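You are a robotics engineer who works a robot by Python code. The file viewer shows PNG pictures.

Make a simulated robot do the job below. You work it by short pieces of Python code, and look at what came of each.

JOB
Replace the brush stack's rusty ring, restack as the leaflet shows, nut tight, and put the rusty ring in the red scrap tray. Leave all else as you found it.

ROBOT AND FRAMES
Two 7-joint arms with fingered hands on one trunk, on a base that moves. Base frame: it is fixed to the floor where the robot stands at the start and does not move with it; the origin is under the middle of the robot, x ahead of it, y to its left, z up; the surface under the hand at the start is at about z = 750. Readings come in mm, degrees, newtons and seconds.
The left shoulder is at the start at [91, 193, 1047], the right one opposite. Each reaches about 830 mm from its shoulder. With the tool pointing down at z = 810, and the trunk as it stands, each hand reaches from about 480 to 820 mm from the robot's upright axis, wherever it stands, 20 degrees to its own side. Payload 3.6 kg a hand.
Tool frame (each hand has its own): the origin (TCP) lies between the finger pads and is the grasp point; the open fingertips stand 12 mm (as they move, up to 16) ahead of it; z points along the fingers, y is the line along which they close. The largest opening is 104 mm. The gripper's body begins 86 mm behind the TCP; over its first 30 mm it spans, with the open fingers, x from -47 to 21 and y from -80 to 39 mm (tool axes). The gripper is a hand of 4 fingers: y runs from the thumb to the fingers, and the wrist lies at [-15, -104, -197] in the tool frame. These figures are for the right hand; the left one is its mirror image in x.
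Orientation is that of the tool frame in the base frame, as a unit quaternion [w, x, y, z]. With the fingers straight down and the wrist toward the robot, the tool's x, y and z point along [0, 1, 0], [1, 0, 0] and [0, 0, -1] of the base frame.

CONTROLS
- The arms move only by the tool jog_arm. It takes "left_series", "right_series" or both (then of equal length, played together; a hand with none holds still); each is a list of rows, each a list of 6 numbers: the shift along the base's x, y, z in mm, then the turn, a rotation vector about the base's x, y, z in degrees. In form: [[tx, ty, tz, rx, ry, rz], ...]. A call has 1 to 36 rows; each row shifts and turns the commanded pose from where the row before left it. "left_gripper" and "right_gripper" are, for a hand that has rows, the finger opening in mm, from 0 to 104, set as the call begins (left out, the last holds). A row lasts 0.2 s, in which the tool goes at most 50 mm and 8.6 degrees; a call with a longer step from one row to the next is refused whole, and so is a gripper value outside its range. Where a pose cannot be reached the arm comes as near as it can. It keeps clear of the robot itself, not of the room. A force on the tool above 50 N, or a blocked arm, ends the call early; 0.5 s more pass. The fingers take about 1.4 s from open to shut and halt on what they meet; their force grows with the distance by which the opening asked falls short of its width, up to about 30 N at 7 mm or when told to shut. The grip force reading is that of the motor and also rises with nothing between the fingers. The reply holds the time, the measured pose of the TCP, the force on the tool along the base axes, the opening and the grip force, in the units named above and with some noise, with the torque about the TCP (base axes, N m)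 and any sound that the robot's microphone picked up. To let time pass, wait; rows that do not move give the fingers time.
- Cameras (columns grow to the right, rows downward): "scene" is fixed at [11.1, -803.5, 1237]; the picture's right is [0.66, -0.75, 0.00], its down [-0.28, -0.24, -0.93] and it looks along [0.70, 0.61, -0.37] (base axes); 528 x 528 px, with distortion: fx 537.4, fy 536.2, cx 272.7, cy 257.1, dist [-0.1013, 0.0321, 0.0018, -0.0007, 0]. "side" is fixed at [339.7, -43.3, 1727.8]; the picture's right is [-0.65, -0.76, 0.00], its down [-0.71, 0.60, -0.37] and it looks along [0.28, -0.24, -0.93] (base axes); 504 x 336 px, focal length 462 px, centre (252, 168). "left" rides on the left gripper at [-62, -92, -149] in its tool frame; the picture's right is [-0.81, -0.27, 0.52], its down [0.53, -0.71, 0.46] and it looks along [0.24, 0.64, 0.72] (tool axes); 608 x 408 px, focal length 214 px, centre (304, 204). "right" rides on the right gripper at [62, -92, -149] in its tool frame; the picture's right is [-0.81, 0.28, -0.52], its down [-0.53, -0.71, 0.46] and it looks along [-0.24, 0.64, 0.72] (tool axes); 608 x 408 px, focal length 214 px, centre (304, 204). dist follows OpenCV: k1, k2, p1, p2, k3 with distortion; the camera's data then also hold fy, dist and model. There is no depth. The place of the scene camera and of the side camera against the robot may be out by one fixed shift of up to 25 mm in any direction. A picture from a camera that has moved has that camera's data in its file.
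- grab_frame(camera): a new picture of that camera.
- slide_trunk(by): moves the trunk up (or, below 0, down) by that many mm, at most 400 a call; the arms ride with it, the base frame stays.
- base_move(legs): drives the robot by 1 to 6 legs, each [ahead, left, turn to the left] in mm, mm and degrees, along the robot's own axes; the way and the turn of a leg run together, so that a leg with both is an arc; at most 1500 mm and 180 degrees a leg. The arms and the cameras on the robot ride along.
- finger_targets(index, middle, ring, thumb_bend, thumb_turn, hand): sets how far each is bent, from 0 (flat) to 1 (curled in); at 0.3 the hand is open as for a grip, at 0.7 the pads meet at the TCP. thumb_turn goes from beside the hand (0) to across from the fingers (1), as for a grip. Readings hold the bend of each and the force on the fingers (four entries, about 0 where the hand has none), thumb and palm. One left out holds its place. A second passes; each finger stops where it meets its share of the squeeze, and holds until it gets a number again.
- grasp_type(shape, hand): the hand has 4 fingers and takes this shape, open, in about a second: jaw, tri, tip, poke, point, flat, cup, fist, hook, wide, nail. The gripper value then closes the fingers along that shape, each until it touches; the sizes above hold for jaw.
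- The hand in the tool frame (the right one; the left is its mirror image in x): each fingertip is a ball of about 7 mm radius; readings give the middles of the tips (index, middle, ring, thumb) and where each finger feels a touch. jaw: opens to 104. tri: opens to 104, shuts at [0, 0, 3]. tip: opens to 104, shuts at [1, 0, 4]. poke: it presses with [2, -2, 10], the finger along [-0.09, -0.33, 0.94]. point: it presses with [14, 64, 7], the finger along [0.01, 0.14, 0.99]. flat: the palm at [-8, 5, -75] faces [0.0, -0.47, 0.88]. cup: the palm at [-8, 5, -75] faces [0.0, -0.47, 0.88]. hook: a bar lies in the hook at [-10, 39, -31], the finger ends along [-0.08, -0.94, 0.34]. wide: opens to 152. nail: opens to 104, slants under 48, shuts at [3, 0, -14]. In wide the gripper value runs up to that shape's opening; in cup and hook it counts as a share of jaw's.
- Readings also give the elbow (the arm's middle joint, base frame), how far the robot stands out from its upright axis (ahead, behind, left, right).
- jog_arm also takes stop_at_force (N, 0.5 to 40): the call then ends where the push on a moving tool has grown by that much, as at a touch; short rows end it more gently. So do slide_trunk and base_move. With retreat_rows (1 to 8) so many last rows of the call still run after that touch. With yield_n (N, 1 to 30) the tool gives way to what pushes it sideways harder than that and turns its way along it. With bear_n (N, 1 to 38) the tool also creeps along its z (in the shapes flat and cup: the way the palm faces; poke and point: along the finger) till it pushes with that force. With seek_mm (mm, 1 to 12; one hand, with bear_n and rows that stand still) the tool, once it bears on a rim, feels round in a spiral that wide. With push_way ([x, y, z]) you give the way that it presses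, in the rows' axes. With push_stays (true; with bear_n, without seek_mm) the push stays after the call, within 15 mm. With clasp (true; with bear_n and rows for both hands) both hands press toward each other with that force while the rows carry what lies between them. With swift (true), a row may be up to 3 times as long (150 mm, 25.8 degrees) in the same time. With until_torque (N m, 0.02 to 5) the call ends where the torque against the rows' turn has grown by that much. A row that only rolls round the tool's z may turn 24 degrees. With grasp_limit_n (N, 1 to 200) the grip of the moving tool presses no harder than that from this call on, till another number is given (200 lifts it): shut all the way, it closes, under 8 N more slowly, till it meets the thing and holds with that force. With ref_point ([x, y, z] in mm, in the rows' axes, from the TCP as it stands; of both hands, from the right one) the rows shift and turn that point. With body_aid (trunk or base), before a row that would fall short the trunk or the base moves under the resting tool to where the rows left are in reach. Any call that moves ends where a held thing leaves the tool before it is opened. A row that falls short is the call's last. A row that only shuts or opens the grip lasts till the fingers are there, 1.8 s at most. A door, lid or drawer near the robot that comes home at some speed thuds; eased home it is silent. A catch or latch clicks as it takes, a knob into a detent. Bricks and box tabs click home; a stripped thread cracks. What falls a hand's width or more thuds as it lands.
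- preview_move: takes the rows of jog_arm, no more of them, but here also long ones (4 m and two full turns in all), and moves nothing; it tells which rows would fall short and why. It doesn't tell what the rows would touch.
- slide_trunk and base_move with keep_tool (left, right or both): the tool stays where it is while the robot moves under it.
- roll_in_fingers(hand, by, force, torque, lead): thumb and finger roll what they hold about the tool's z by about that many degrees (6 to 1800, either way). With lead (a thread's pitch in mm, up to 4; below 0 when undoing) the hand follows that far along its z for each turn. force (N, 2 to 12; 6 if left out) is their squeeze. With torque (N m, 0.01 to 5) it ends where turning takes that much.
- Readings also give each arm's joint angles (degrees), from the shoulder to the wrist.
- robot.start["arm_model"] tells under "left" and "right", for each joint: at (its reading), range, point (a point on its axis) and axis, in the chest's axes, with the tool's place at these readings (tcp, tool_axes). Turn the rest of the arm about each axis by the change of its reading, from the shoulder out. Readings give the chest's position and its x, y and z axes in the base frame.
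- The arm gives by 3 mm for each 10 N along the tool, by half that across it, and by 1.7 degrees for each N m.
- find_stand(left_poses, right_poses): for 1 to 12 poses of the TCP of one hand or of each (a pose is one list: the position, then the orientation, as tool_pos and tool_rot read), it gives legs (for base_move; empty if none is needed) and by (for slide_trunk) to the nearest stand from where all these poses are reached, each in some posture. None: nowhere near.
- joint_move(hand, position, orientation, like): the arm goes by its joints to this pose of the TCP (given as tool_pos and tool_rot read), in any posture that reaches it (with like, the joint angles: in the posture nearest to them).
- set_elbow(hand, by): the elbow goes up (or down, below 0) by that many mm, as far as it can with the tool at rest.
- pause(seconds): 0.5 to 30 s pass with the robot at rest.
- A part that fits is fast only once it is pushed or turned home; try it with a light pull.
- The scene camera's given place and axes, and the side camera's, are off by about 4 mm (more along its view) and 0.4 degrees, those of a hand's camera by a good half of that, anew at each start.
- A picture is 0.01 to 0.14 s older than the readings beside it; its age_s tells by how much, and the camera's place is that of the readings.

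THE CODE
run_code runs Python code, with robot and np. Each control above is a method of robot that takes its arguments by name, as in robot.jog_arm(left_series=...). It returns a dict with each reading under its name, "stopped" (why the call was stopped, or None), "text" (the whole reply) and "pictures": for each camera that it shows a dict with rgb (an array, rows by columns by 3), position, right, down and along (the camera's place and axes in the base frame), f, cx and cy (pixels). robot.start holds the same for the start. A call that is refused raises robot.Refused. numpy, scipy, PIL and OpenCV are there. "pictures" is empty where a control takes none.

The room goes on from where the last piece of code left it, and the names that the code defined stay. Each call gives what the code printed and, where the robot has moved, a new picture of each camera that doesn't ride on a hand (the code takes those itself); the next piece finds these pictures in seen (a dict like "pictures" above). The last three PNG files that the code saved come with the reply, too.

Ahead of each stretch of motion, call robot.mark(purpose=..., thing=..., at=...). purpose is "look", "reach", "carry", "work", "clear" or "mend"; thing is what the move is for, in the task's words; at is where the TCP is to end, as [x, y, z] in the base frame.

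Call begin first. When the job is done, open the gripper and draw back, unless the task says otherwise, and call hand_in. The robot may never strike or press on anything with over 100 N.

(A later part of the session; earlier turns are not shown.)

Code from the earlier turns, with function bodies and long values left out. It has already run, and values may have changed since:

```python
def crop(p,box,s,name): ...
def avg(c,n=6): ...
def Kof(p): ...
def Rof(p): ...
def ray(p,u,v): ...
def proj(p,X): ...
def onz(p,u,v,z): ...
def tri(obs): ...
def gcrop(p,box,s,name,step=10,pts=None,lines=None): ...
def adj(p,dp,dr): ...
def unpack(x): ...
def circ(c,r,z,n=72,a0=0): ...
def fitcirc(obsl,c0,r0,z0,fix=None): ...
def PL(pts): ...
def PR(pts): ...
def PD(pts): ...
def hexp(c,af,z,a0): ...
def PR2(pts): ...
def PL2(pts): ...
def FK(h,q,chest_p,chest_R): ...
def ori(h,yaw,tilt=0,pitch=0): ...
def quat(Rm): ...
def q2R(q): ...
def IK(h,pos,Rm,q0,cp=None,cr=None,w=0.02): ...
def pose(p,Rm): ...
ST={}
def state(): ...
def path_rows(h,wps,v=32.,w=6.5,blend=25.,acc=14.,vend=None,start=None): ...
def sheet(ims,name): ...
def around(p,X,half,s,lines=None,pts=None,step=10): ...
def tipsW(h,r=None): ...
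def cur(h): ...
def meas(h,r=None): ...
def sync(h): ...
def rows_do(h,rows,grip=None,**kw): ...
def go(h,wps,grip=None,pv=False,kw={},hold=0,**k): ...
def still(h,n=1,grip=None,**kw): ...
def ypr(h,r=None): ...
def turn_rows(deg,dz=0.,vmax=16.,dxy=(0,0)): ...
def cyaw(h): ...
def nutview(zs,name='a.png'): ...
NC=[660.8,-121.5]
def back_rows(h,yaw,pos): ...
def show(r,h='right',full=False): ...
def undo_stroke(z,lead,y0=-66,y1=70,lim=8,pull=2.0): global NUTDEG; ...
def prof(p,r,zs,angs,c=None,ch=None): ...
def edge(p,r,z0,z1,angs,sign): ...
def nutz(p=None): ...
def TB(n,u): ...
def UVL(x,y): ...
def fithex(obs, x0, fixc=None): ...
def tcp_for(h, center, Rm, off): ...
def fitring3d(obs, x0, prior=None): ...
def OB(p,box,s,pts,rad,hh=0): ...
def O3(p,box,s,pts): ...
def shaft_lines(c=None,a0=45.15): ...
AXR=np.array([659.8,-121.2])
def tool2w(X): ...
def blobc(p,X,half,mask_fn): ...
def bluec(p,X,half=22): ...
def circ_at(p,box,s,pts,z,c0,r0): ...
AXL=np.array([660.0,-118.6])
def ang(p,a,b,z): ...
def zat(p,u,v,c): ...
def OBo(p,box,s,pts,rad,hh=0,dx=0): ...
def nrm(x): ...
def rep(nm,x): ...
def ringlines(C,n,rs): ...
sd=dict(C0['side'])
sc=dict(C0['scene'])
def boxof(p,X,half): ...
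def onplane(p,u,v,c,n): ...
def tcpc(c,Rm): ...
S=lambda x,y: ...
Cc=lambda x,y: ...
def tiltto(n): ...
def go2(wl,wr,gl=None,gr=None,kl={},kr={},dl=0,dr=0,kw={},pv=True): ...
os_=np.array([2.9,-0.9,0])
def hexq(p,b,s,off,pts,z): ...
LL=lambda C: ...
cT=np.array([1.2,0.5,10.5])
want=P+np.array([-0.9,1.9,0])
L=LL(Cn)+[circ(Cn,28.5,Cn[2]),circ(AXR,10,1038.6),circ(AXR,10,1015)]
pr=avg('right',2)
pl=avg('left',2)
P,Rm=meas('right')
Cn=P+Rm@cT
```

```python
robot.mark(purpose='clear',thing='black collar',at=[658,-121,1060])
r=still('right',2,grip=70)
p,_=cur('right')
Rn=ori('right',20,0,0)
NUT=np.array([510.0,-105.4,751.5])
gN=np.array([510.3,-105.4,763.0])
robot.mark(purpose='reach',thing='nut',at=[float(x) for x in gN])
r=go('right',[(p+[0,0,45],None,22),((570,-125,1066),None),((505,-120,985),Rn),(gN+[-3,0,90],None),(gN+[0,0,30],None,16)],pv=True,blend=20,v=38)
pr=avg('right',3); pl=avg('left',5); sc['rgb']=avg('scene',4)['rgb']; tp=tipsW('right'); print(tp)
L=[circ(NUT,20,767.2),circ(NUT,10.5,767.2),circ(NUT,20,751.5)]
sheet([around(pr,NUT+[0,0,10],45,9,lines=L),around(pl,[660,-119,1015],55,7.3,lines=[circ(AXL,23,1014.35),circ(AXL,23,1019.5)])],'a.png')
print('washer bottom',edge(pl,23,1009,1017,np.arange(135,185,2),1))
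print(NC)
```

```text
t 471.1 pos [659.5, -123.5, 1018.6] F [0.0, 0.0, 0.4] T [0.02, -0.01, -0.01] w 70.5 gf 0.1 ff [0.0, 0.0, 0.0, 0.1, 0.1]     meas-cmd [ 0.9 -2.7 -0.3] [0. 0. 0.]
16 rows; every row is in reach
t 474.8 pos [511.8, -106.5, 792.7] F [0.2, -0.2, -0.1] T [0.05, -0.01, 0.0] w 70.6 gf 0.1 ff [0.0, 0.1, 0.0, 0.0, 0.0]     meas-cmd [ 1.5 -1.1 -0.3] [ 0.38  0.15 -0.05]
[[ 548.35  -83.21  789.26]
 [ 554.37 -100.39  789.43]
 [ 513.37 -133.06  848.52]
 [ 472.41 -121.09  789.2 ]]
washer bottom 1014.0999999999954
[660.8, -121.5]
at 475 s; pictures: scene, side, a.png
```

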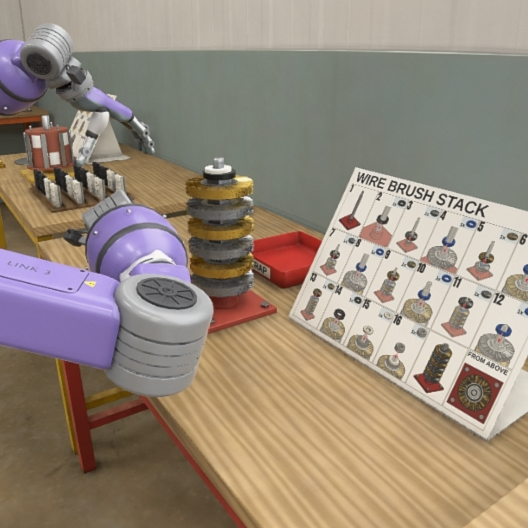

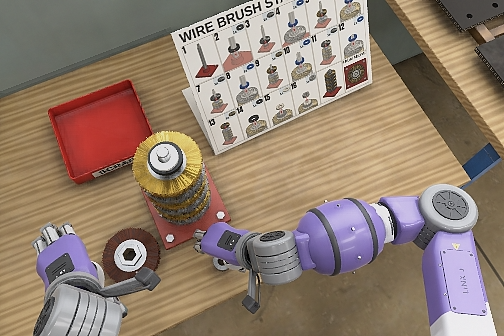

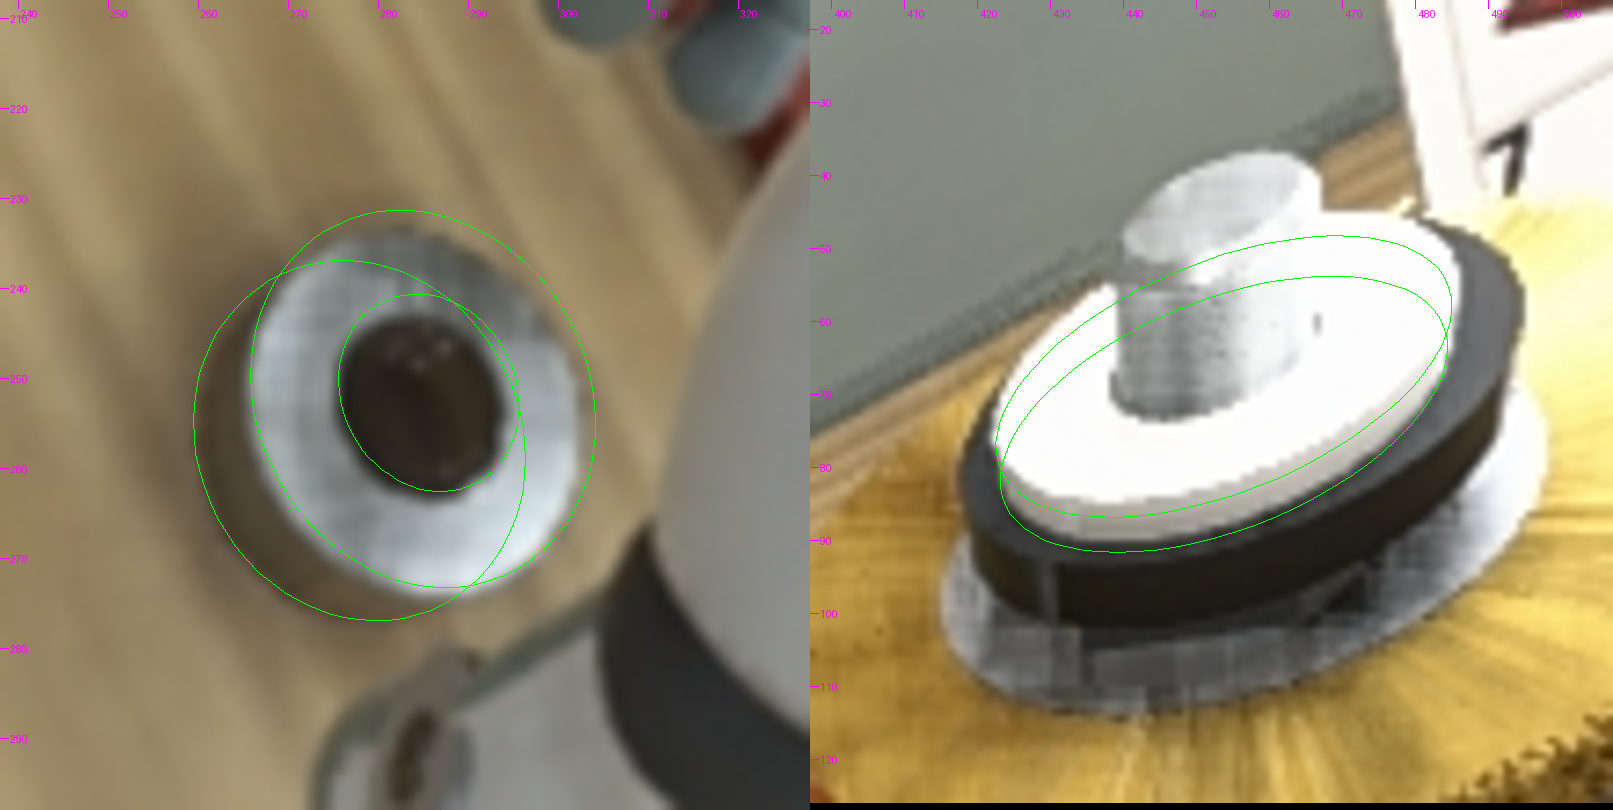

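```python
NUT=np.array([509.0,-105.5,751.5])
gN=np.array([509.0,-105.0,764.3])
r=go('right',[(gN+[0,0,13],None,12),(gN,None,5)],grip=54,blend=3,kw=dict(stop_at_force=3))
r=still('right',4,grip=0,grasp_limit_n=10); print(tipsW('right'))
PB,RB=meas('right'); p,_=cur('right')
tp=np.array(r['right_fingertips']); print(tp)
def circ3(T):
    T=np.array(T)[:,:2]; A=2*(T[1:]-T[0]); b=(T[1:]**2).sum(1)-(T[0]**2).sum(); c=np.linalg.solve(A,b); return c,np.linalg.norm(T[0]-c)
print(circ3(tp[[0,1,3]]))
ok=30<r['right_grip_width']<42 and not r['stopped']
if ok:
    robot.mark(purpose='carry',thing='nut onto the shaft',at=[660.2,-121.5,1040])
    r=go('right',[(p+[0,0,16],None,8)]); ok=not r['stopped'] and r['right_grip_width']>30
nT=RB.T@(NUT-PB); print(nT)
R70=ori('right',68,0,0)
if ok:
    hov=np.array([*AXR,1047.])-R70@np.array([0.3,-0.8,nT[2]])
    r=go('right',[(p+[0,0,120],None),((535,-112,1035),ori('right',42,0,0)),((590,-118,1082),ori('right',58,0,0)),(hov+[0,0,16],R70),(hov,None,10)],v=32,acc=9,pv=True)
pr=avg('right',2); pl=avg('left',2); sd['rgb']=avg('side',1)['rgb']; sc['rgb']=avg('scene',2)['rgb']
P,Rm=meas('right'); Cn=P+Rm@np.array([0.3,-0.8,nT[2]]); print(Cn)
LN=lambda C:[circ(C,20,C[2]),circ(C,20,C[2]+15.7),circ(C,10.3,C[2]+15.7)]
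L=LN(Cn)+[circ(AXR,10,1038.6),circ(AXR,10,1020),circ(AXR,23,1019.5)]
sheet([around(pr,Cn+[0,0,0],45,9,lines=L),around(sc,Cn,28,14,lines=[l+os_ for l in L])],'a.png')
sheet([around(pl,Cn-[0,0,8],60,6.5,lines=[l+[0.2,2.6,0] for l in L]),around(sd,Cn,30,13,lines=[l+os_ for l in L])],'b.png')
```

```text
t 476.5 pos [510.4, -107.3, 764.4] F [0.1, 0.2, -0.5] T [-0.01, 0.0, 0.0] w 54.1 gf 0.0 ff [0.0, 0.1, 0.0, 0.1, 0.0]     meas-cmd [ 1.4 -2.3  0.1] [ 0.38  0.15 -0.05]
t 478.4 pos [510.4, -107.2, 764.2] F [0.5, 0.6, 0.5] T [0.02, -0.01, 0.04] w 31.0 gf 10.1 ff [5.5, 3.9, 0.0, 9.3, 0.0]     meas-cmd [ 1.4 -2.2 -0.1] [ 0.38  0.15 -0.05]
[[ 527.64  -90.8   760.06]
 [ 533.6  -108.97  761.33]
 [ 512.41 -133.23  826.62]
 [ 486.18 -116.39  761.3 ]]
[[  9.5  21.8   4.2]
 [ -9.6  21.2   2.8]
 [-24.7  -7.  -62.6]
 [ -0.4 -25.9   2.9]]
(array([ 0.66, -1.24]), np.float64(24.679399800689076))
t 479.4 pos [508.4, -107.4, 781.4] F [0.5, -0.7, -0.8] T [0.02, 0.01, 0.0] w 31.2 gf 10.3 ff [5.5, 3.9, 0.0, 9.3, 0.1]     meas-cmd [-0.6 -2.4  1.1] [ 0.38  0.15 -0.05]
[ 1.98 -0.73 12.71]
17 rows; every row is in reach
t 483.1 pos [659.7, -122.6, 1060.6] F [-1.3, -0.5, -1.4] T [-0.05, -0.01, 0.01] w 31.1 gf 9.9 ff [5.5, 3.8, 0.1, 9.2, 0.0]     meas-cmd [-0.68 -2.03  0.89] [-0.2   0.16  0.21]
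[ 659.09 -123.28 1047.89]
at 483 s; pictures: scene, side, a.png, b.png
```

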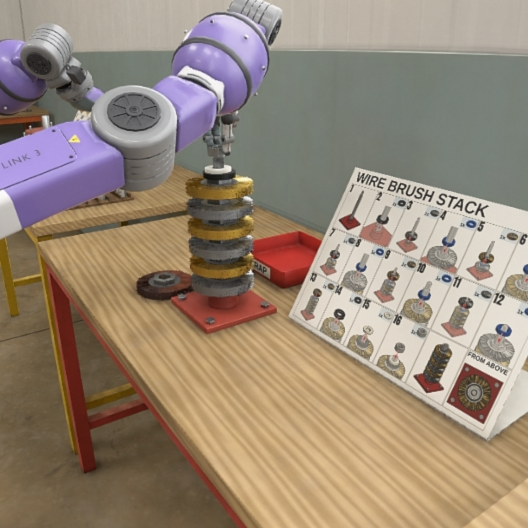

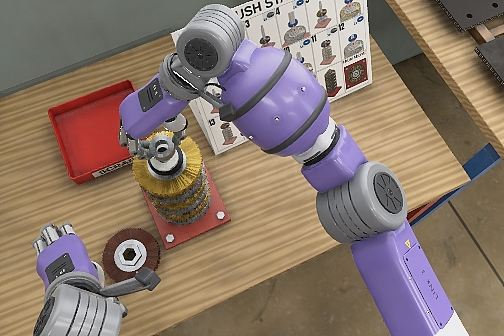

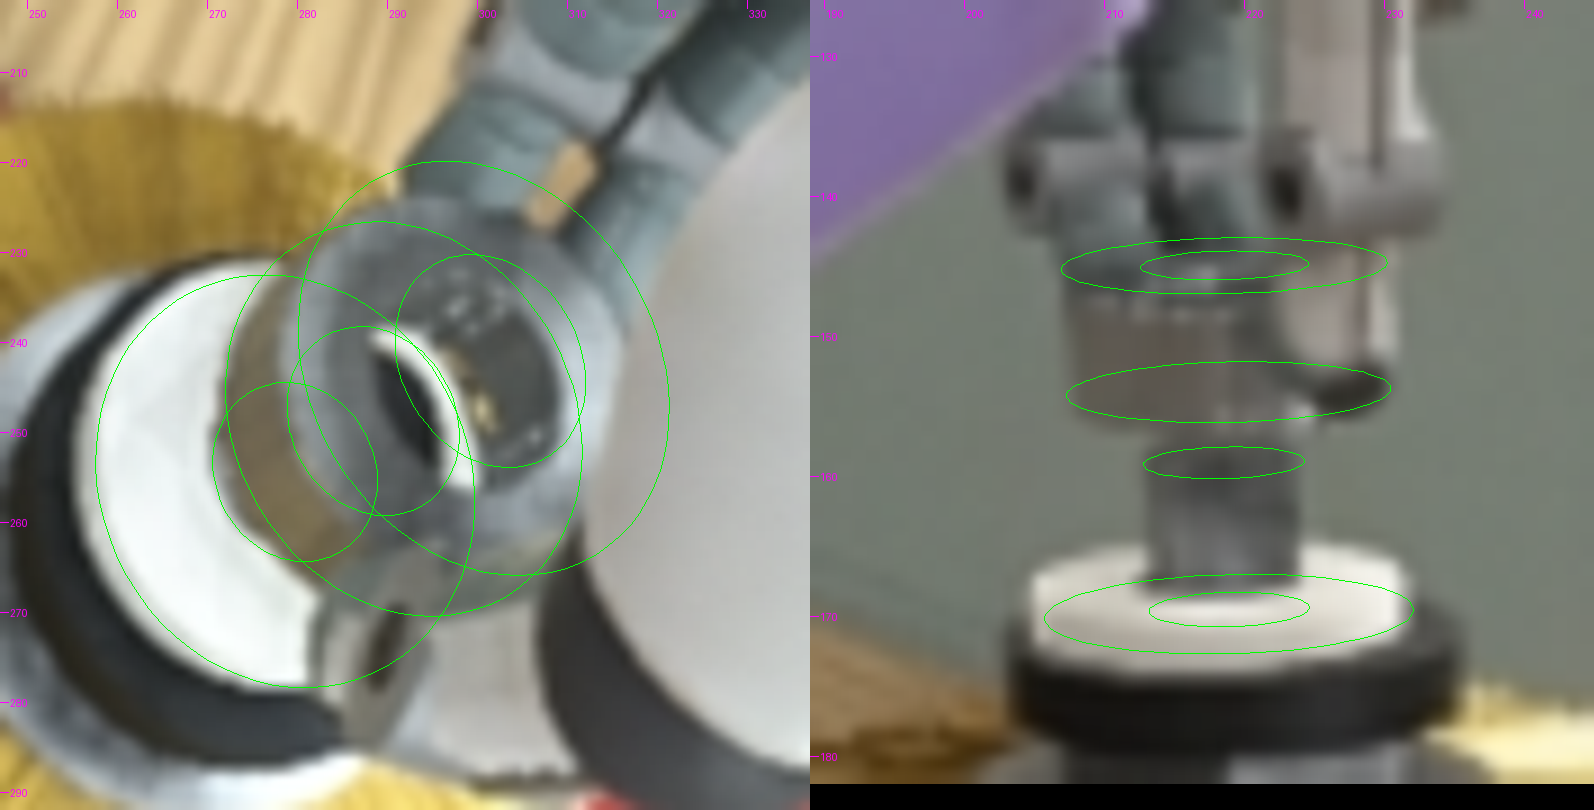

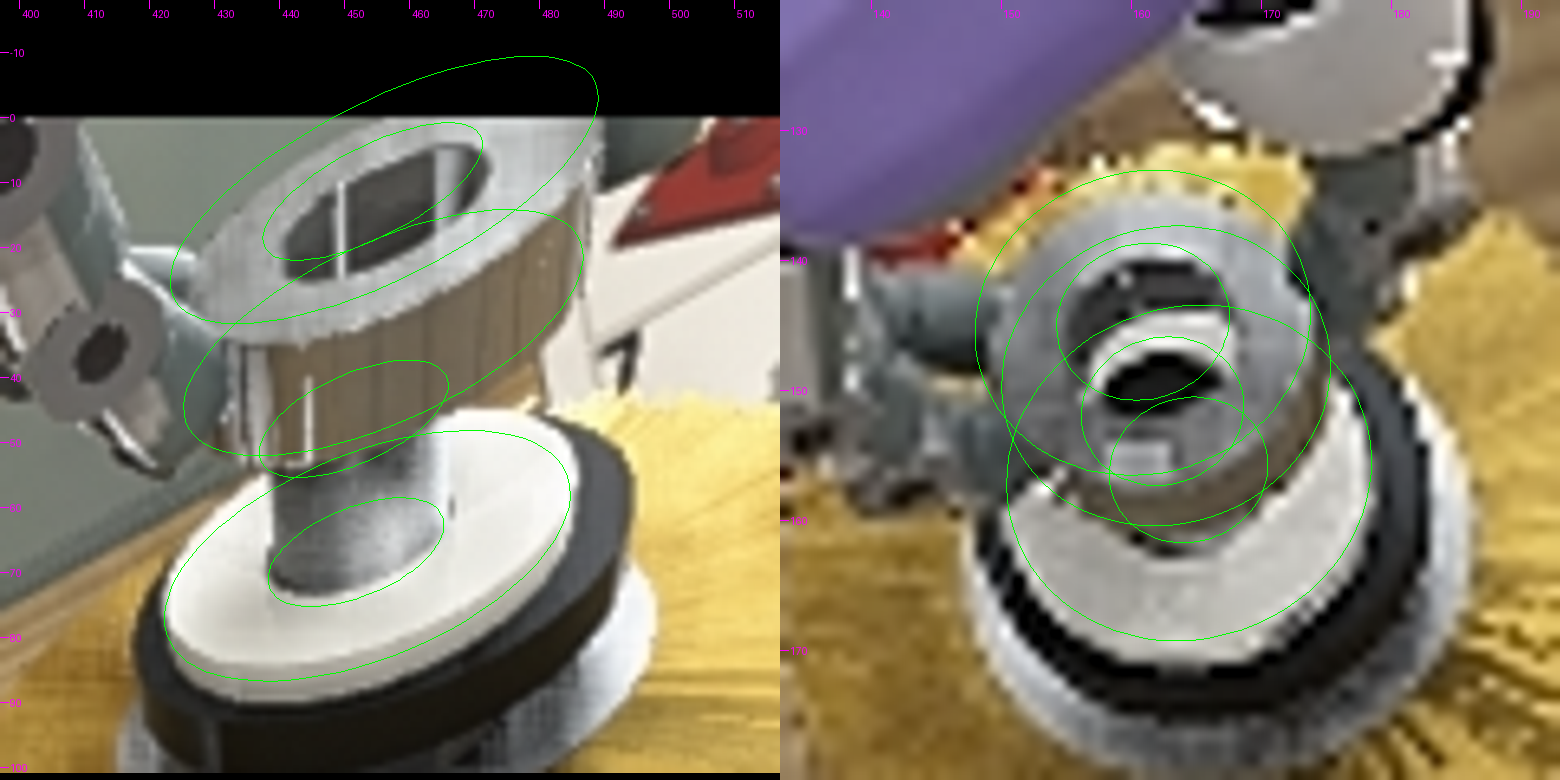

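```python
r=rows_do('right',[[1.4,1.2,-2,0,0,0]]+[[0,0,-2.5,0,0,0]]*10,stop_at_force=3.5)
pr=avg('right',2); pl=avg('left',3); sc['rgb']=avg('scene',2)['rgb']
P,Rm=meas('right'); Cn=P+Rm@np.array([0.3,-0.8,nT[2]]); print(Cn)
try: print(nutz(pl))
except Exception as e: print(e)
sheet([around(pr,Cn+[0,0,5],40,8),around(pl,Cn,55,6),around(sc,Cn,28,11)],'a.png')
```

```text
t 485.6 pos [662.0, -121.3, 1042.3] F [0.4, -0.5, 2.1] T [-0.01, -0.01, 0.03] w 31.2 gf 10.1 ff [5.9, 4.0, 0.0, 9.5, 0.1] ["stopped in row 10 (right hand): the force on the tool changed by as much as was asked; the commanded pose now lies on the row's line, as far along as the tool got"]    meas-cmd [0. 0. 0.] [0. 0. 0.]
[ 661.4  -121.92 1029.59]
(np.float64(27.4), np.float64(1041.35), np.float64(1013.95))
at 486 s; pictures: scene, side, a.png
```

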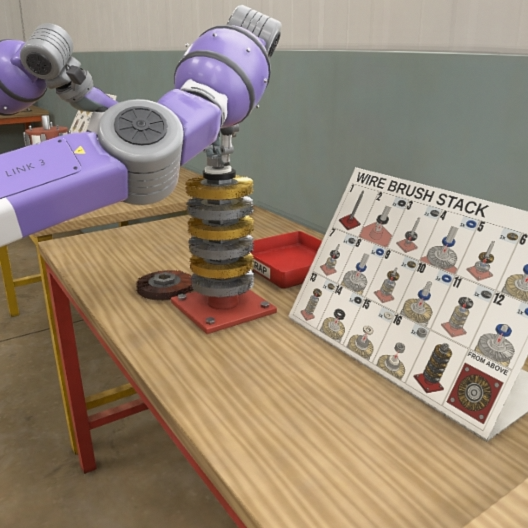

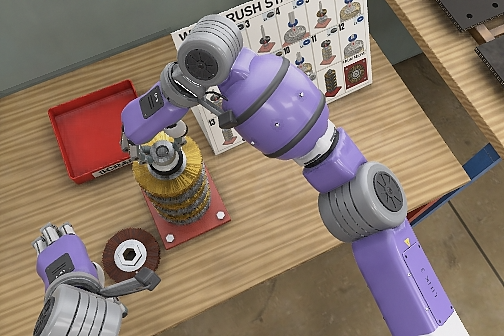

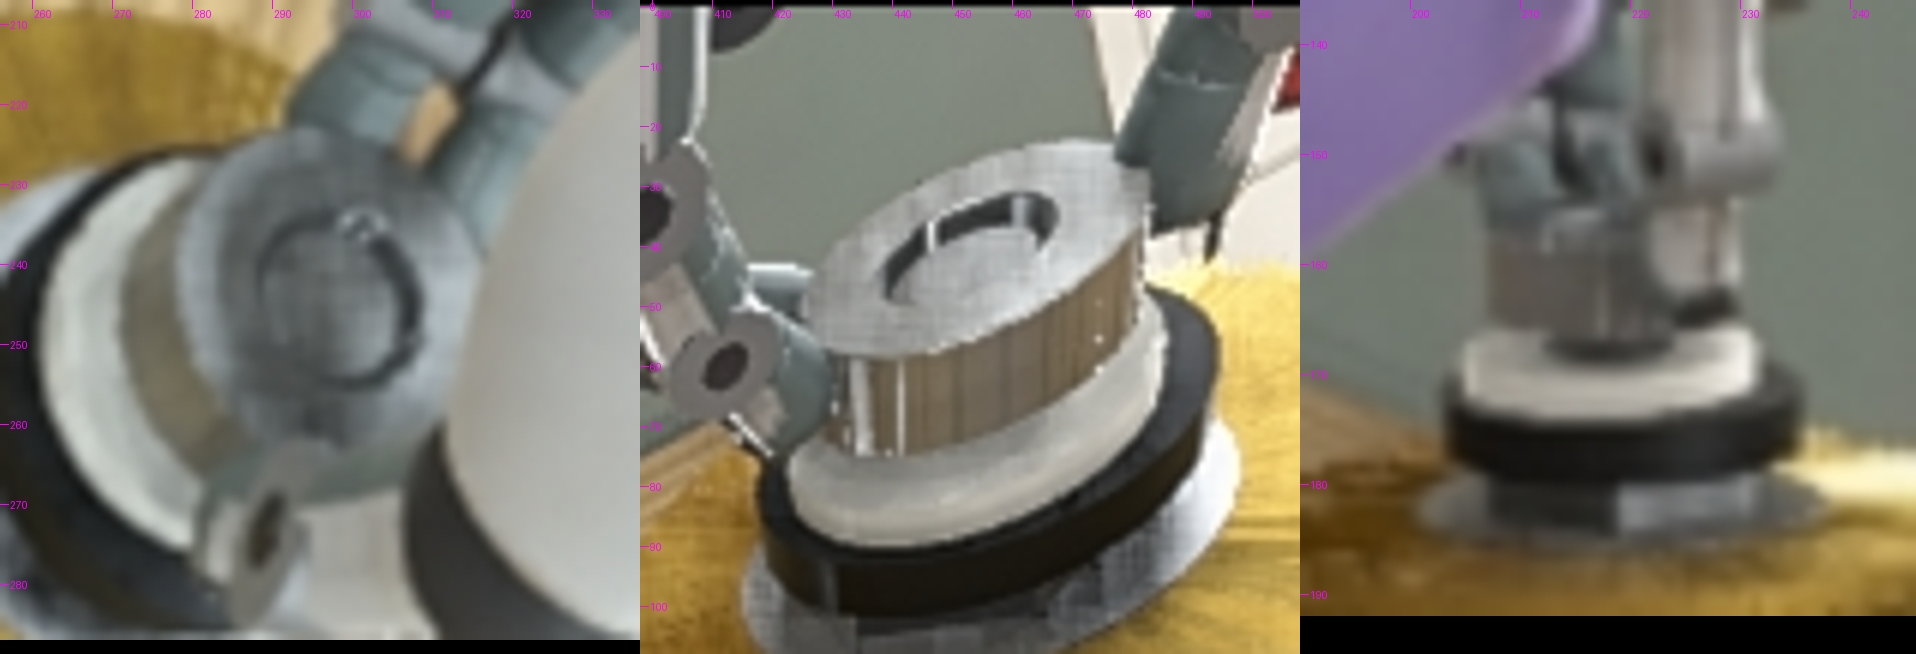

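```python
robot.mark(purpose='work',thing='nut',at=[660,-122,1036])
print(cyaw('right'), ST['r'].get("right joints allow a turn about the tool's z of"))
y0=cyaw('right')
r=rows_do('right',turn_rows(-66-y0,-1.0,15,dxy=(-2.4,-1.6)),until_torque=0.4)
DONE=y0+66
pl=avg('left',3); sc['rgb']=avg('scene',2)['rgb']; pr=avg('right',2)
print(nutz(pl)); print(r['text'])
sheet([around(pr,Cn+[0,0,5],40,8),around(pl,Cn,55,6),around(sc,Cn,28,11)],'a.png')
```

```text
67.98669311104716 [150.0, -10.0]
t 488.1 pos [657.7, -123.2, 1042.1] F [-6.8, 0.5, -1.0] T [-0.02, 0.0, 0.05] w 30.8 gf 9.7 ff [3.5, 3.5, 0.0, 11.0, 0.0]     meas-cmd [-1.9 -0.3  0.8] [ 0.14 -0.33 -0.1 ]
(np.float64(26.4), np.float64(1041.35), np.float64(1014.95))
clock: 488.1
left_tool_pos: [574.5, 69.1, 1023.6]
left_tool_rot: [-0.001, 0.706, 0.708, 0.001]
left_force: [0.1, 0.4, -0.5]
left_ft_torque: [0.0, 0.02, 0.0]
left_grip_width: 139.2
left_gripper_force: 0.1
left_shape: wide
left_bend: [0.2, 0.21, 0.18, 0.0, 1.0]
left_finger forces: [0.0, 0.1, 0.0, 0.0, 0.0, 0.0]
left_fingertips: [[-6.2, 74.8, -8.4], [11.4, 75.9, -7.2], [28.0, 75.5, -9.5], [0.2, -76.1, -8.6]]
left_joint angles: [133.9, 30.2, -69.2, 99.7, 66.5, -99.1, 63.2]
left_elbow: [369.6, 326.2, 1104.0]
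right_tool_pos: [657.7, -123.2, 1042.1]
right_tool_rot: [-0.001, 0.978, 0.207, 0.004]
right_force: [-6.8, 0.5, -1.0]
right_ft_torque: [-0.02, 0.0, 0.05]
right_grip_width: 30.8
right_gripper_force: 9.7
right_shape: tri
right_bend: [0.59, 0.61, 1.0, 0.58, 1.0]
right_finger forces: [3.5, 3.5, 0.0, 0.0, 11.0, 0.0]
right_fingertips: [[8.7, 21.3, 4.0], [-9.4, 19.7, 3.5], [-24.4, -4.2, -66.4], [-3.4, -25.6, 2.8]]
right_touch: [[8.3, 16.2, 4.5], [-8.4, 14.4, 4.1], -, [-2.3, -20.7, 3.1]]
right_joint angles: [145.4, 8.0, -89.3, 50.6, 65.1, -114.0, 97.2]
right_elbow: [384.1, -207.8, 1156.2]
right joints allow a turn about the tool's z of: [10.0, -140.0]
trunk travel left (down, up): [-279.0, 258.0]
robot x, y, heading: [-3.1, 3.5, 0.1]
stands out: [696.0, 288.0, 397.0, 274.0]
chest position: [74.8, 0.2, 1061.5]
chest axes: [[0.8159, -0.0001, -0.5782], [0.0, 1.0, -0.0001], [0.5782, 0.0001, 0.8159]]
at 488 s; pictures: scene, side, a.png
```

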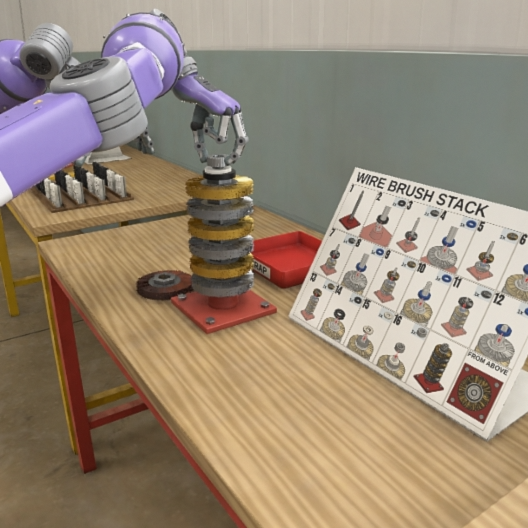

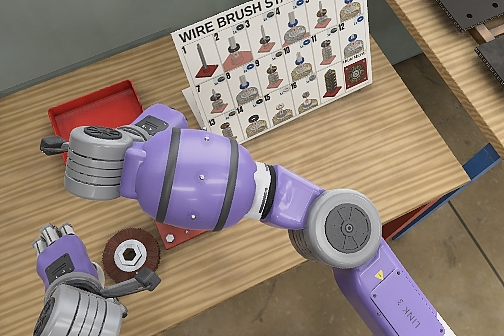

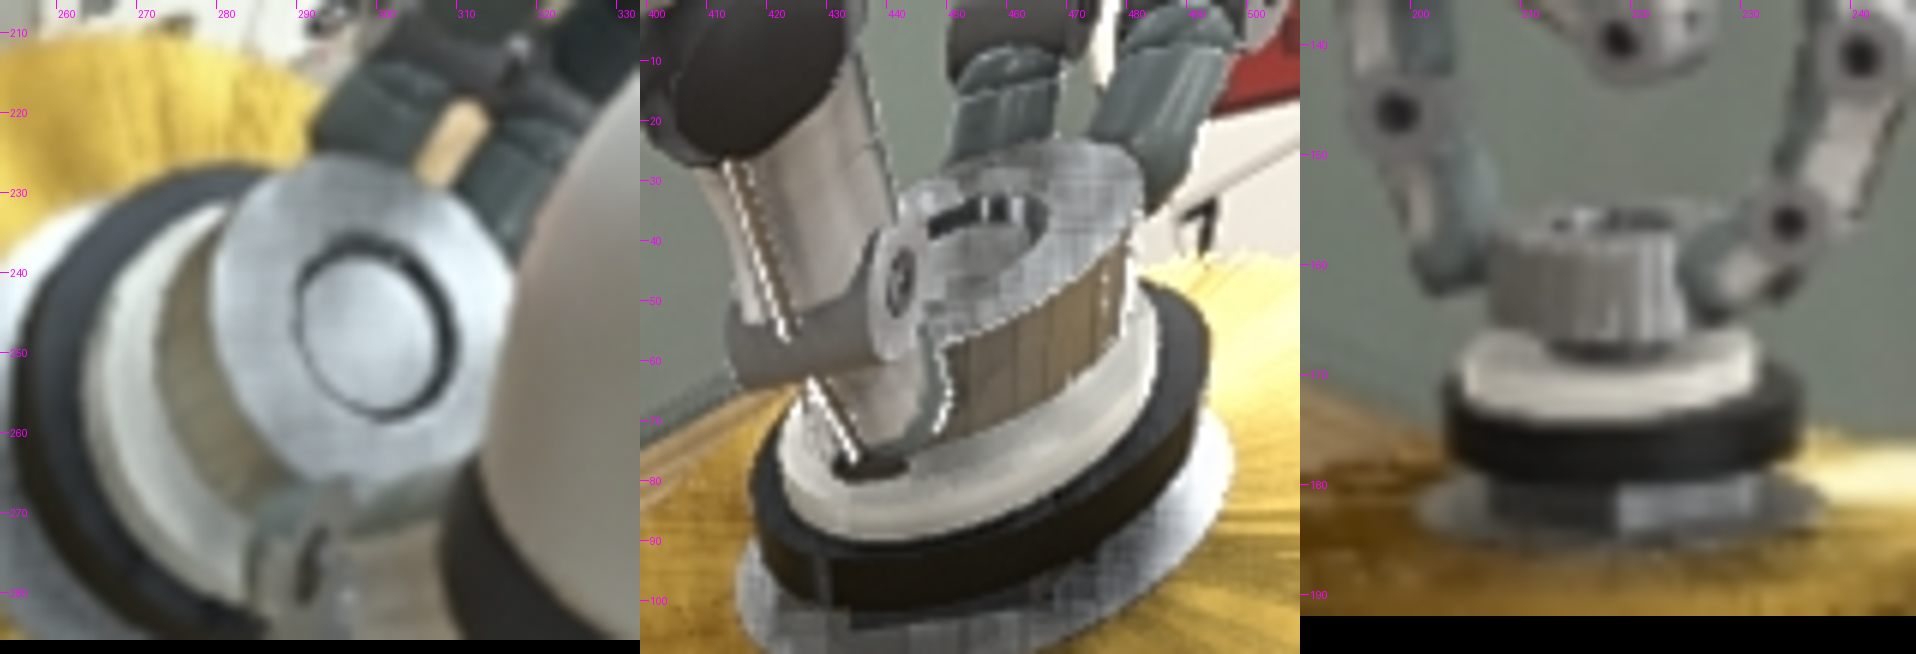

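```python
NP=np.array([660.9,-121.3])
r=rows_do('right',back_rows('right',70,[*NP,1040.0]),grip=50)
pl=avg('left',4); pr=avg('right',2); sc['rgb']=avg('scene',2)['rgb']
print(nutz(pl))
sheet([around(pr,Cn+[0,0,5],40,8),around(pl,Cn,55,6),around(sc,Cn,28,11)],'a.png')
```

```text
t 491.7 pos [659.1, -121.4, 1039.9] F [0.6, -0.2, 0.2] T [-0.01, 0.02, 0.02] w 50.1 gf 0.0 ff [0.0, 0.0, 0.0, 0.0, 0.1]     meas-cmd [-1.8 -0.1 -0.1] [ 0.23 -0.04  0.3 ]
(np.float64(26.85), np.float64(1042.2), np.float64(1015.35))
at 492 s; pictures: scene, side, a.png
```

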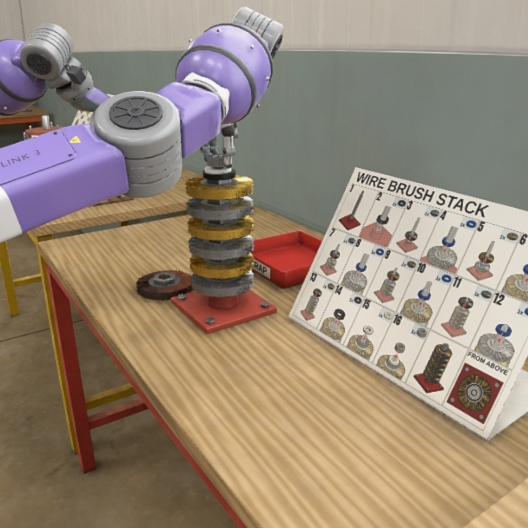

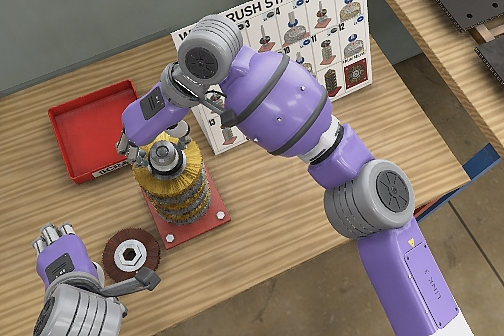

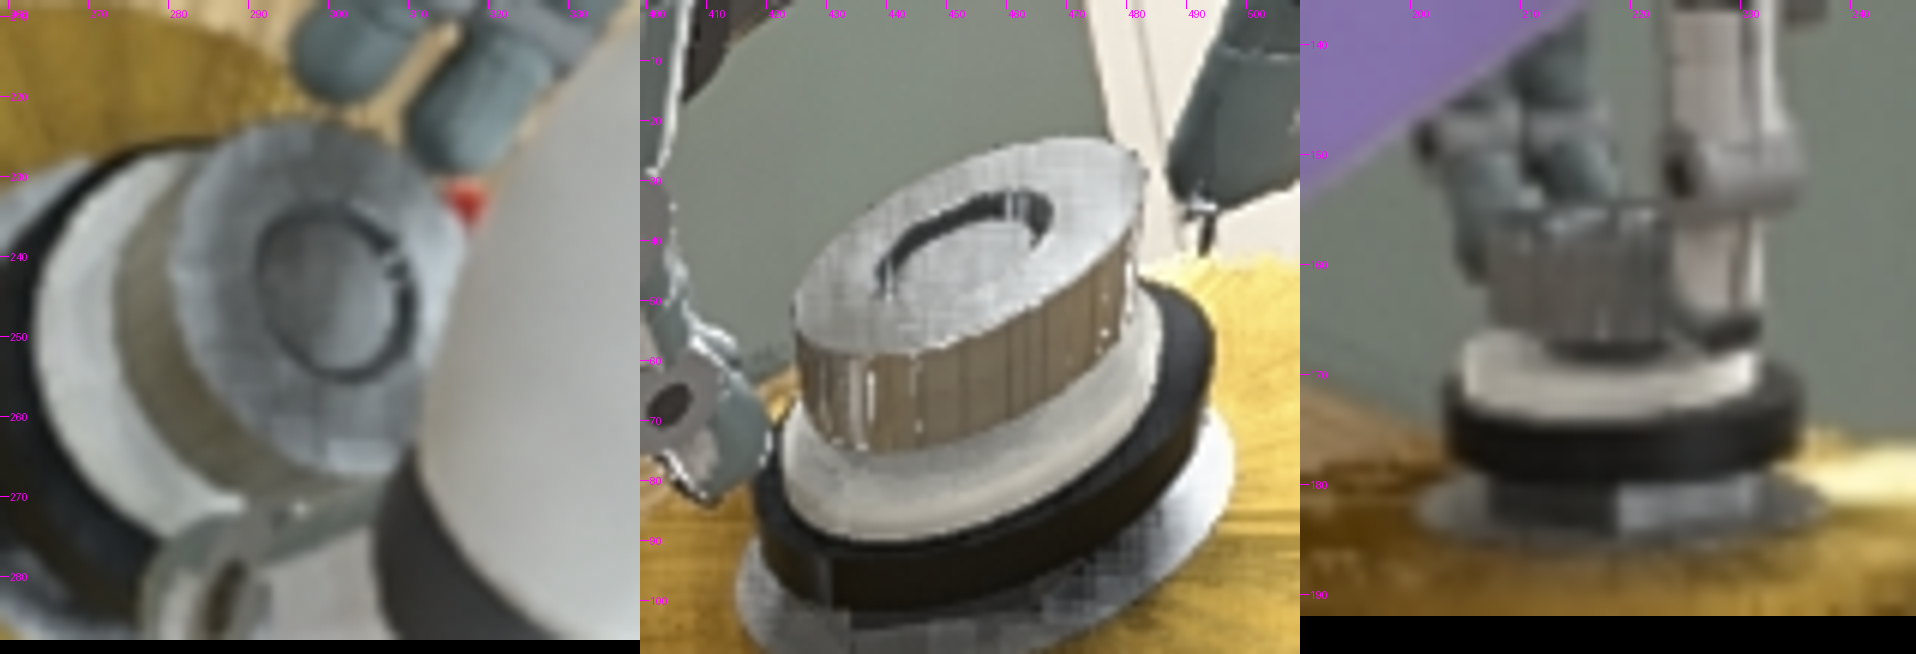

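```python
def do_stroke(dxy,lim=10,tq=0.4,y1=-66):
    global DONE
    y0=cyaw('right')
    r=still('right',1,grip=0,grasp_limit_n=lim)
    r=rows_do('right',turn_rows(y1-y0,1.5*(y1-y0)/360,17,dxy=dxy),until_torque=tq); DONE+=y0-cyaw('right')
    return r
def wind(z,y=70):
    r=rows_do('right',back_rows('right',y,[*NP,z]),grip=50)
    h=nutz(avg('left',3)); print('      nut',h[0],'turned',round(DONE)); return h[0]
DXY=np.array([-3.0,-1.0]); hN=26.85
for k in range(4):
    r=do_stroke(DXY)
    if r['stopped']: break
    hN=wind(1014.3+hN-0.56-2.3)
pl=avg('left',3); pr=avg('right',2)
sheet([around(pr,Cn+[0,0,5],40,8),around(pl,Cn,55,6)],'a.png')
```

```text
t 493.0 pos [659.0, -121.8, 1039.9] F [0.7, -0.8, -0.7] T [0.01, 0.01, -0.03] w 32.6 gf 6.6 ff [3.4, 2.4, 0.0, 5.9, 0.1]     meas-cmd [-1.9 -0.5 -0.1] [ 0.   -0.    0.08]
t 495.6 pos [657.2, -122.4, 1040.2] F [-2.4, 1.2, 0.2] T [0.0, 0.0, 0.03] w 32.6 gf 10.0 ff [4.9, 3.4, 0.1, 8.6, 0.1]     meas-cmd [-0.7  -0.1   0.77] [ 0.09 -0.11  0.01]
t 498.8 pos [660.9, -121.7, 1037.3] F [0.0, -0.9, -0.2] T [0.06, 0.01, 0.03] w 50.4 gf 0.1 ff [0.1, 0.0, 0.1, 0.0, 0.1]     meas-cmd [ 0.   -0.4  -0.99] [0.27 0.19 0.3 ]
      nut 26.35 turned 270
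t 500.1 pos [660.9, -122.0, 1037.2] F [-0.4, -0.7, 0.1] T [-0.02, 0.04, 0.03] w 33.6 gf 7.2 ff [2.6, 1.6, 0.1, 4.2, 0.0]     meas-cmd [ 0.   -0.7  -1.09] [-0.09  0.13  0.3 ]
t 502.6 pos [656.7, -122.3, 1038.4] F [-4.7, 1.7, 0.3] T [0.03, 0.04, 0.02] w 30.3 gf 10.4 ff [3.7, 3.1, 0.1, 10.9, 0.1]     meas-cmd [-1.2   0.    0.68] [-0.08 -0.38  0.49]
t 507.4 pos [659.5, -120.2, 1037.2] F [-0.6, -0.2, -0.7] T [0.0, -0.02, -0.01] w 49.6 gf 0.1 ff [0.0, 0.1, 0.0, 0.0, 0.0]     meas-cmd [-1.4   1.1  -0.59] [0.36 0.05 0.19]
      nut 25.7 turned 406
t 508.5 pos [659.4, -120.2, 1037.3] F [0.6, 0.7, -0.4] T [-0.01, -0.02, -0.01] w 32.3 gf 7.1 ff [3.1, 1.6, 0.1, 4.5, 0.0]     meas-cmd [-1.5   1.1  -0.49] [0.25 0.07 0.08]
t 511.1 pos [657.7, -122.1, 1037.0] F [-4.7, 0.2, -0.4] T [0.0, 0.03, 0.02] w 31.1 gf 10.4 ff [5.1, 4.0, 0.0, 10.2, 0.1]     meas-cmd [-0.2   0.2  -0.22] [-0.04 -0.02 -0.1 ]
t 515.2 pos [661.3, -120.3, 1037.4] F [0.1, 0.4, 0.9] T [-0.02, 0.0, 0.02] w 50.6 gf 0.0 ff [0.0, 0.0, 0.0, 0.0, 0.0]     meas-cmd [0.4  1.   0.26] [ 0.21 -0.15  0.3 ]
      nut 25.15 turned 542
t 516.5 pos [661.0, -120.5, 1036.9] F [1.1, 1.2, 0.9] T [0.05, 0.0, -0.01] w 33.7 gf 8.6 ff [1.3, 1.8, 0.1, 1.7, 0.1]     meas-cmd [ 0.1   0.8  -0.24] [-0.04 -0.23  0.08]
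t 519.0 pos [656.3, -124.1, 1037.3] F [-2.2, 2.0, -0.2] T [0.03, 0.04, 0.04] w 30.8 gf 10.0 ff [4.2, 3.8, 0.0, 10.7, 0.1]     meas-cmd [-1.6  -1.8   0.73] [-0.24 -0.18 -0.1 ]
t 522.3 pos [661.3, -121.6, 1035.6] F [-0.6, 0.0, 0.2] T [0.0, 0.02, 0.0] w 50.2 gf 0.1 ff [0.0, 0.0, 0.0, 0.1, 0.1]     meas-cmd [ 0.4  -0.3  -0.99] [ 0.25  0.07 -0.15]
      nut 24.75 turned 678
at 522 s; pictures: scene, side, a.png
```

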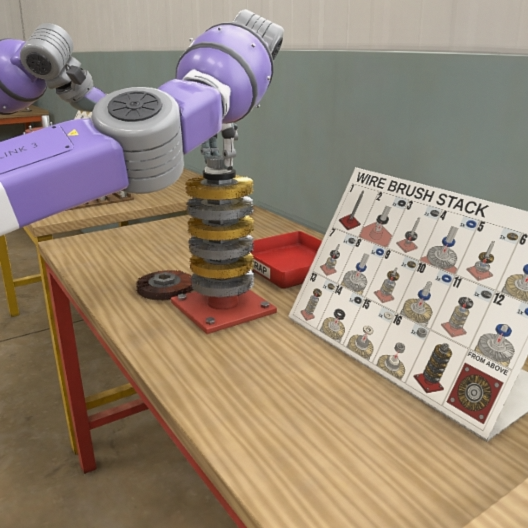

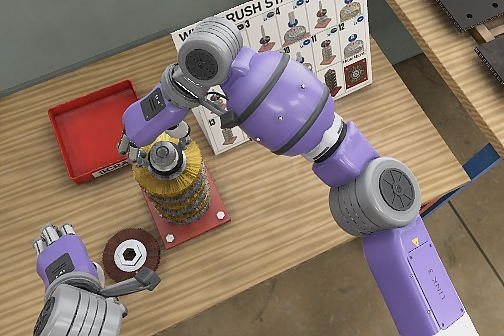

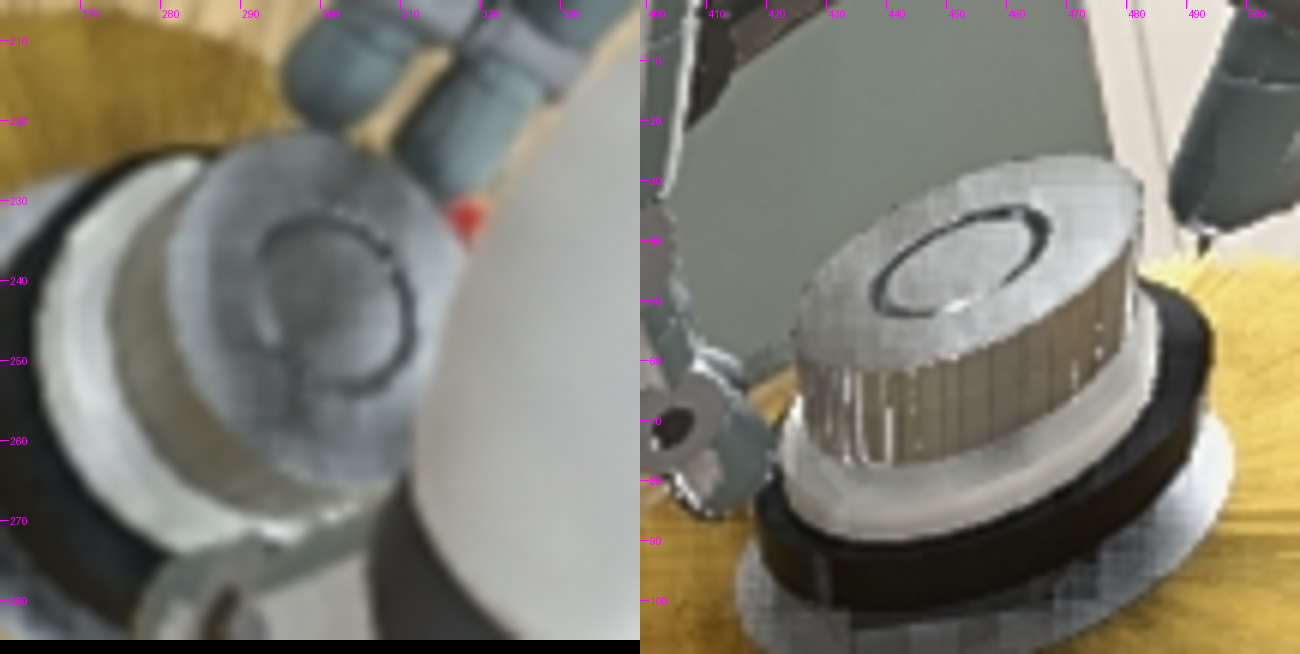

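```python
DXY=np.array([-4.0,-0.5])
for k in range(7):
    if hN<21.5: break
    r=do_stroke(DXY,tq=0.25)
    if r['stopped'] or abs(r['right_ft_torque'][2])>0.13: break
    hN=wind(1014.3+hN-0.56-2.3)
pl=avg('left',3); pr=avg('right',2)
sheet([around(pr,Cn+[0,0,5],40,8),around(pl,Cn,55,6)],'a.png')
```

```text
t 523.8 pos [661.4, -121.6, 1035.5] F [0.0, 1.2, -1.2] T [0.03, -0.03, -0.01] w 32.4 gf 7.1 ff [3.6, 3.5, 0.0, 6.5, 0.0]     meas-cmd [ 0.5  -0.3  -1.09] [ 0.13  0.09 -0.28]
t 526.4 pos [656.7, -122.0, 1035.7] F [-1.4, 0.2, 0.6] T [-0.02, 0.01, 0.04] w 30.5 gf 10.4 ff [5.4, 4.0, 0.1, 10.0, 0.0]     meas-cmd [-0.2  -0.2  -0.32] [ 0.23 -0.19  0.13]
t 529.6 pos [660.5, -120.3, 1035.5] F [0.5, 0.1, -0.2] T [-0.01, 0.03, -0.01] w 50.1 gf 0.1 ff [0.1, 0.0, 0.1, 0.1, 0.1]     meas-cmd [-0.4   1.   -0.69] [-0.02 -0.11  0.19]
      nut 24.15 turned 814
t 531.1 pos [661.6, -122.0, 1035.6] F [-0.3, 1.4, 1.0] T [0.04, -0.01, 0.0] w 31.6 gf 9.9 ff [5.6, 4.8, 0.0, 8.9, 0.0]     meas-cmd [ 0.7  -0.7  -0.59] [-0.11  0.02 -0.04]
t 533.8 pos [656.3, -123.0, 1035.4] F [-3.4, 0.2, 0.1] T [0.02, -0.02, 0.04] w 31.2 gf 10.0 ff [4.1, 4.3, 0.1, 10.1, 0.1]     meas-cmd [-0.6  -1.2  -0.22] [-0.11 -0.27 -0.35]
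t 537.7 pos [661.3, -122.4, 1035.6] F [0.5, -0.6, 0.5] T [0.03, 0.01, -0.01] w 49.6 gf 0.0 ff [0.0, 0.0, 0.0, 0.0, 0.0]     meas-cmd [ 0.4  -1.1   0.01] [ 0.23 -0.04  0.19]
      nut 23.65 turned 950
t 539.2 pos [661.8, -121.9, 1035.6] F [0.7, 1.6, 0.0] T [-0.03, 0.01, 0.0] w 32.4 gf 7.0 ff [4.5, 2.6, 0.0, 5.9, 0.0]     meas-cmd [ 0.9  -0.6   0.01] [-0.02 -0.11  0.08]
t 541.6 pos [656.7, -122.7, 1035.3] F [-0.6, -0.2, 0.3] T [-0.01, 0.0, 0.04] w 31.4 gf 10.8 ff [6.3, 3.6, 0.1, 9.2, 0.0]     meas-cmd [-0.2  -0.9   0.28] [ 0.27  0.17 -0.1 ]
t 545.1 pos [660.9, -120.9, 1034.3] F [0.5, 1.0, -0.7] T [-0.01, -0.01, 0.0] w 49.6 gf 0.0 ff [0.0, 0.1, 0.0, 0.0, 0.0]     meas-cmd [ 0.    0.4  -0.79] [ 0.12 -0.02  0.19]
      nut 23.3 turned 1086
t 546.6 pos [660.9, -120.7, 1034.1] F [-0.1, -0.2, 0.6] T [0.0, 0.0, 0.03] w 34.2 gf 7.0 ff [2.8, 2.5, 0.0, 5.3, 0.0]     meas-cmd [ 0.    0.6  -0.99] [-0.02 -0.11  0.08]
t 549.1 pos [656.2, -122.9, 1033.2] F [-1.9, -0.5, 2.0] T [0.0, 0.0, 0.02] w 31.4 gf 9.2 ff [3.7, 3.2, 0.0, 8.1, 0.0]     meas-cmd [-0.7  -1.1  -1.32] [ 0.12 -0.22 -0.1 ]
t 552.4 pos [660.8, -121.6, 1035.1] F [-1.0, 0.3, -0.4] T [-0.03, -0.02, -0.03] w 49.5 gf 0.1 ff [0.0, 0.0, 0.0, 0.0, 0.1]     meas-cmd [-0.1  -0.3   0.36] [0.49 0.15 0.08]
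      nut 21.95 turned 1222
t 553.9 pos [660.4, -121.7, 1034.4] F [0.4, -0.8, -0.8] T [0.04, -0.02, -0.02] w 33.2 gf 7.3 ff [2.3, 2.5, 0.1, 5.5, 0.1]     meas-cmd [-0.5  -0.4  -0.34] [ 0.07 -0.25 -0.15]
t 556.3 pos [654.1, -124.7, 1033.7] F [-8.6, -3.3, -1.4] T [-0.04, 0.0, 0.24] w 30.1 gf 10.2 ff [3.5, 3.0, 0.1, 12.1, 0.0]     meas-cmd [-2.8  -2.9  -0.47] [-0.17 -0.51  0.49]
at 556 s; pictures: scene, side, a.png
```

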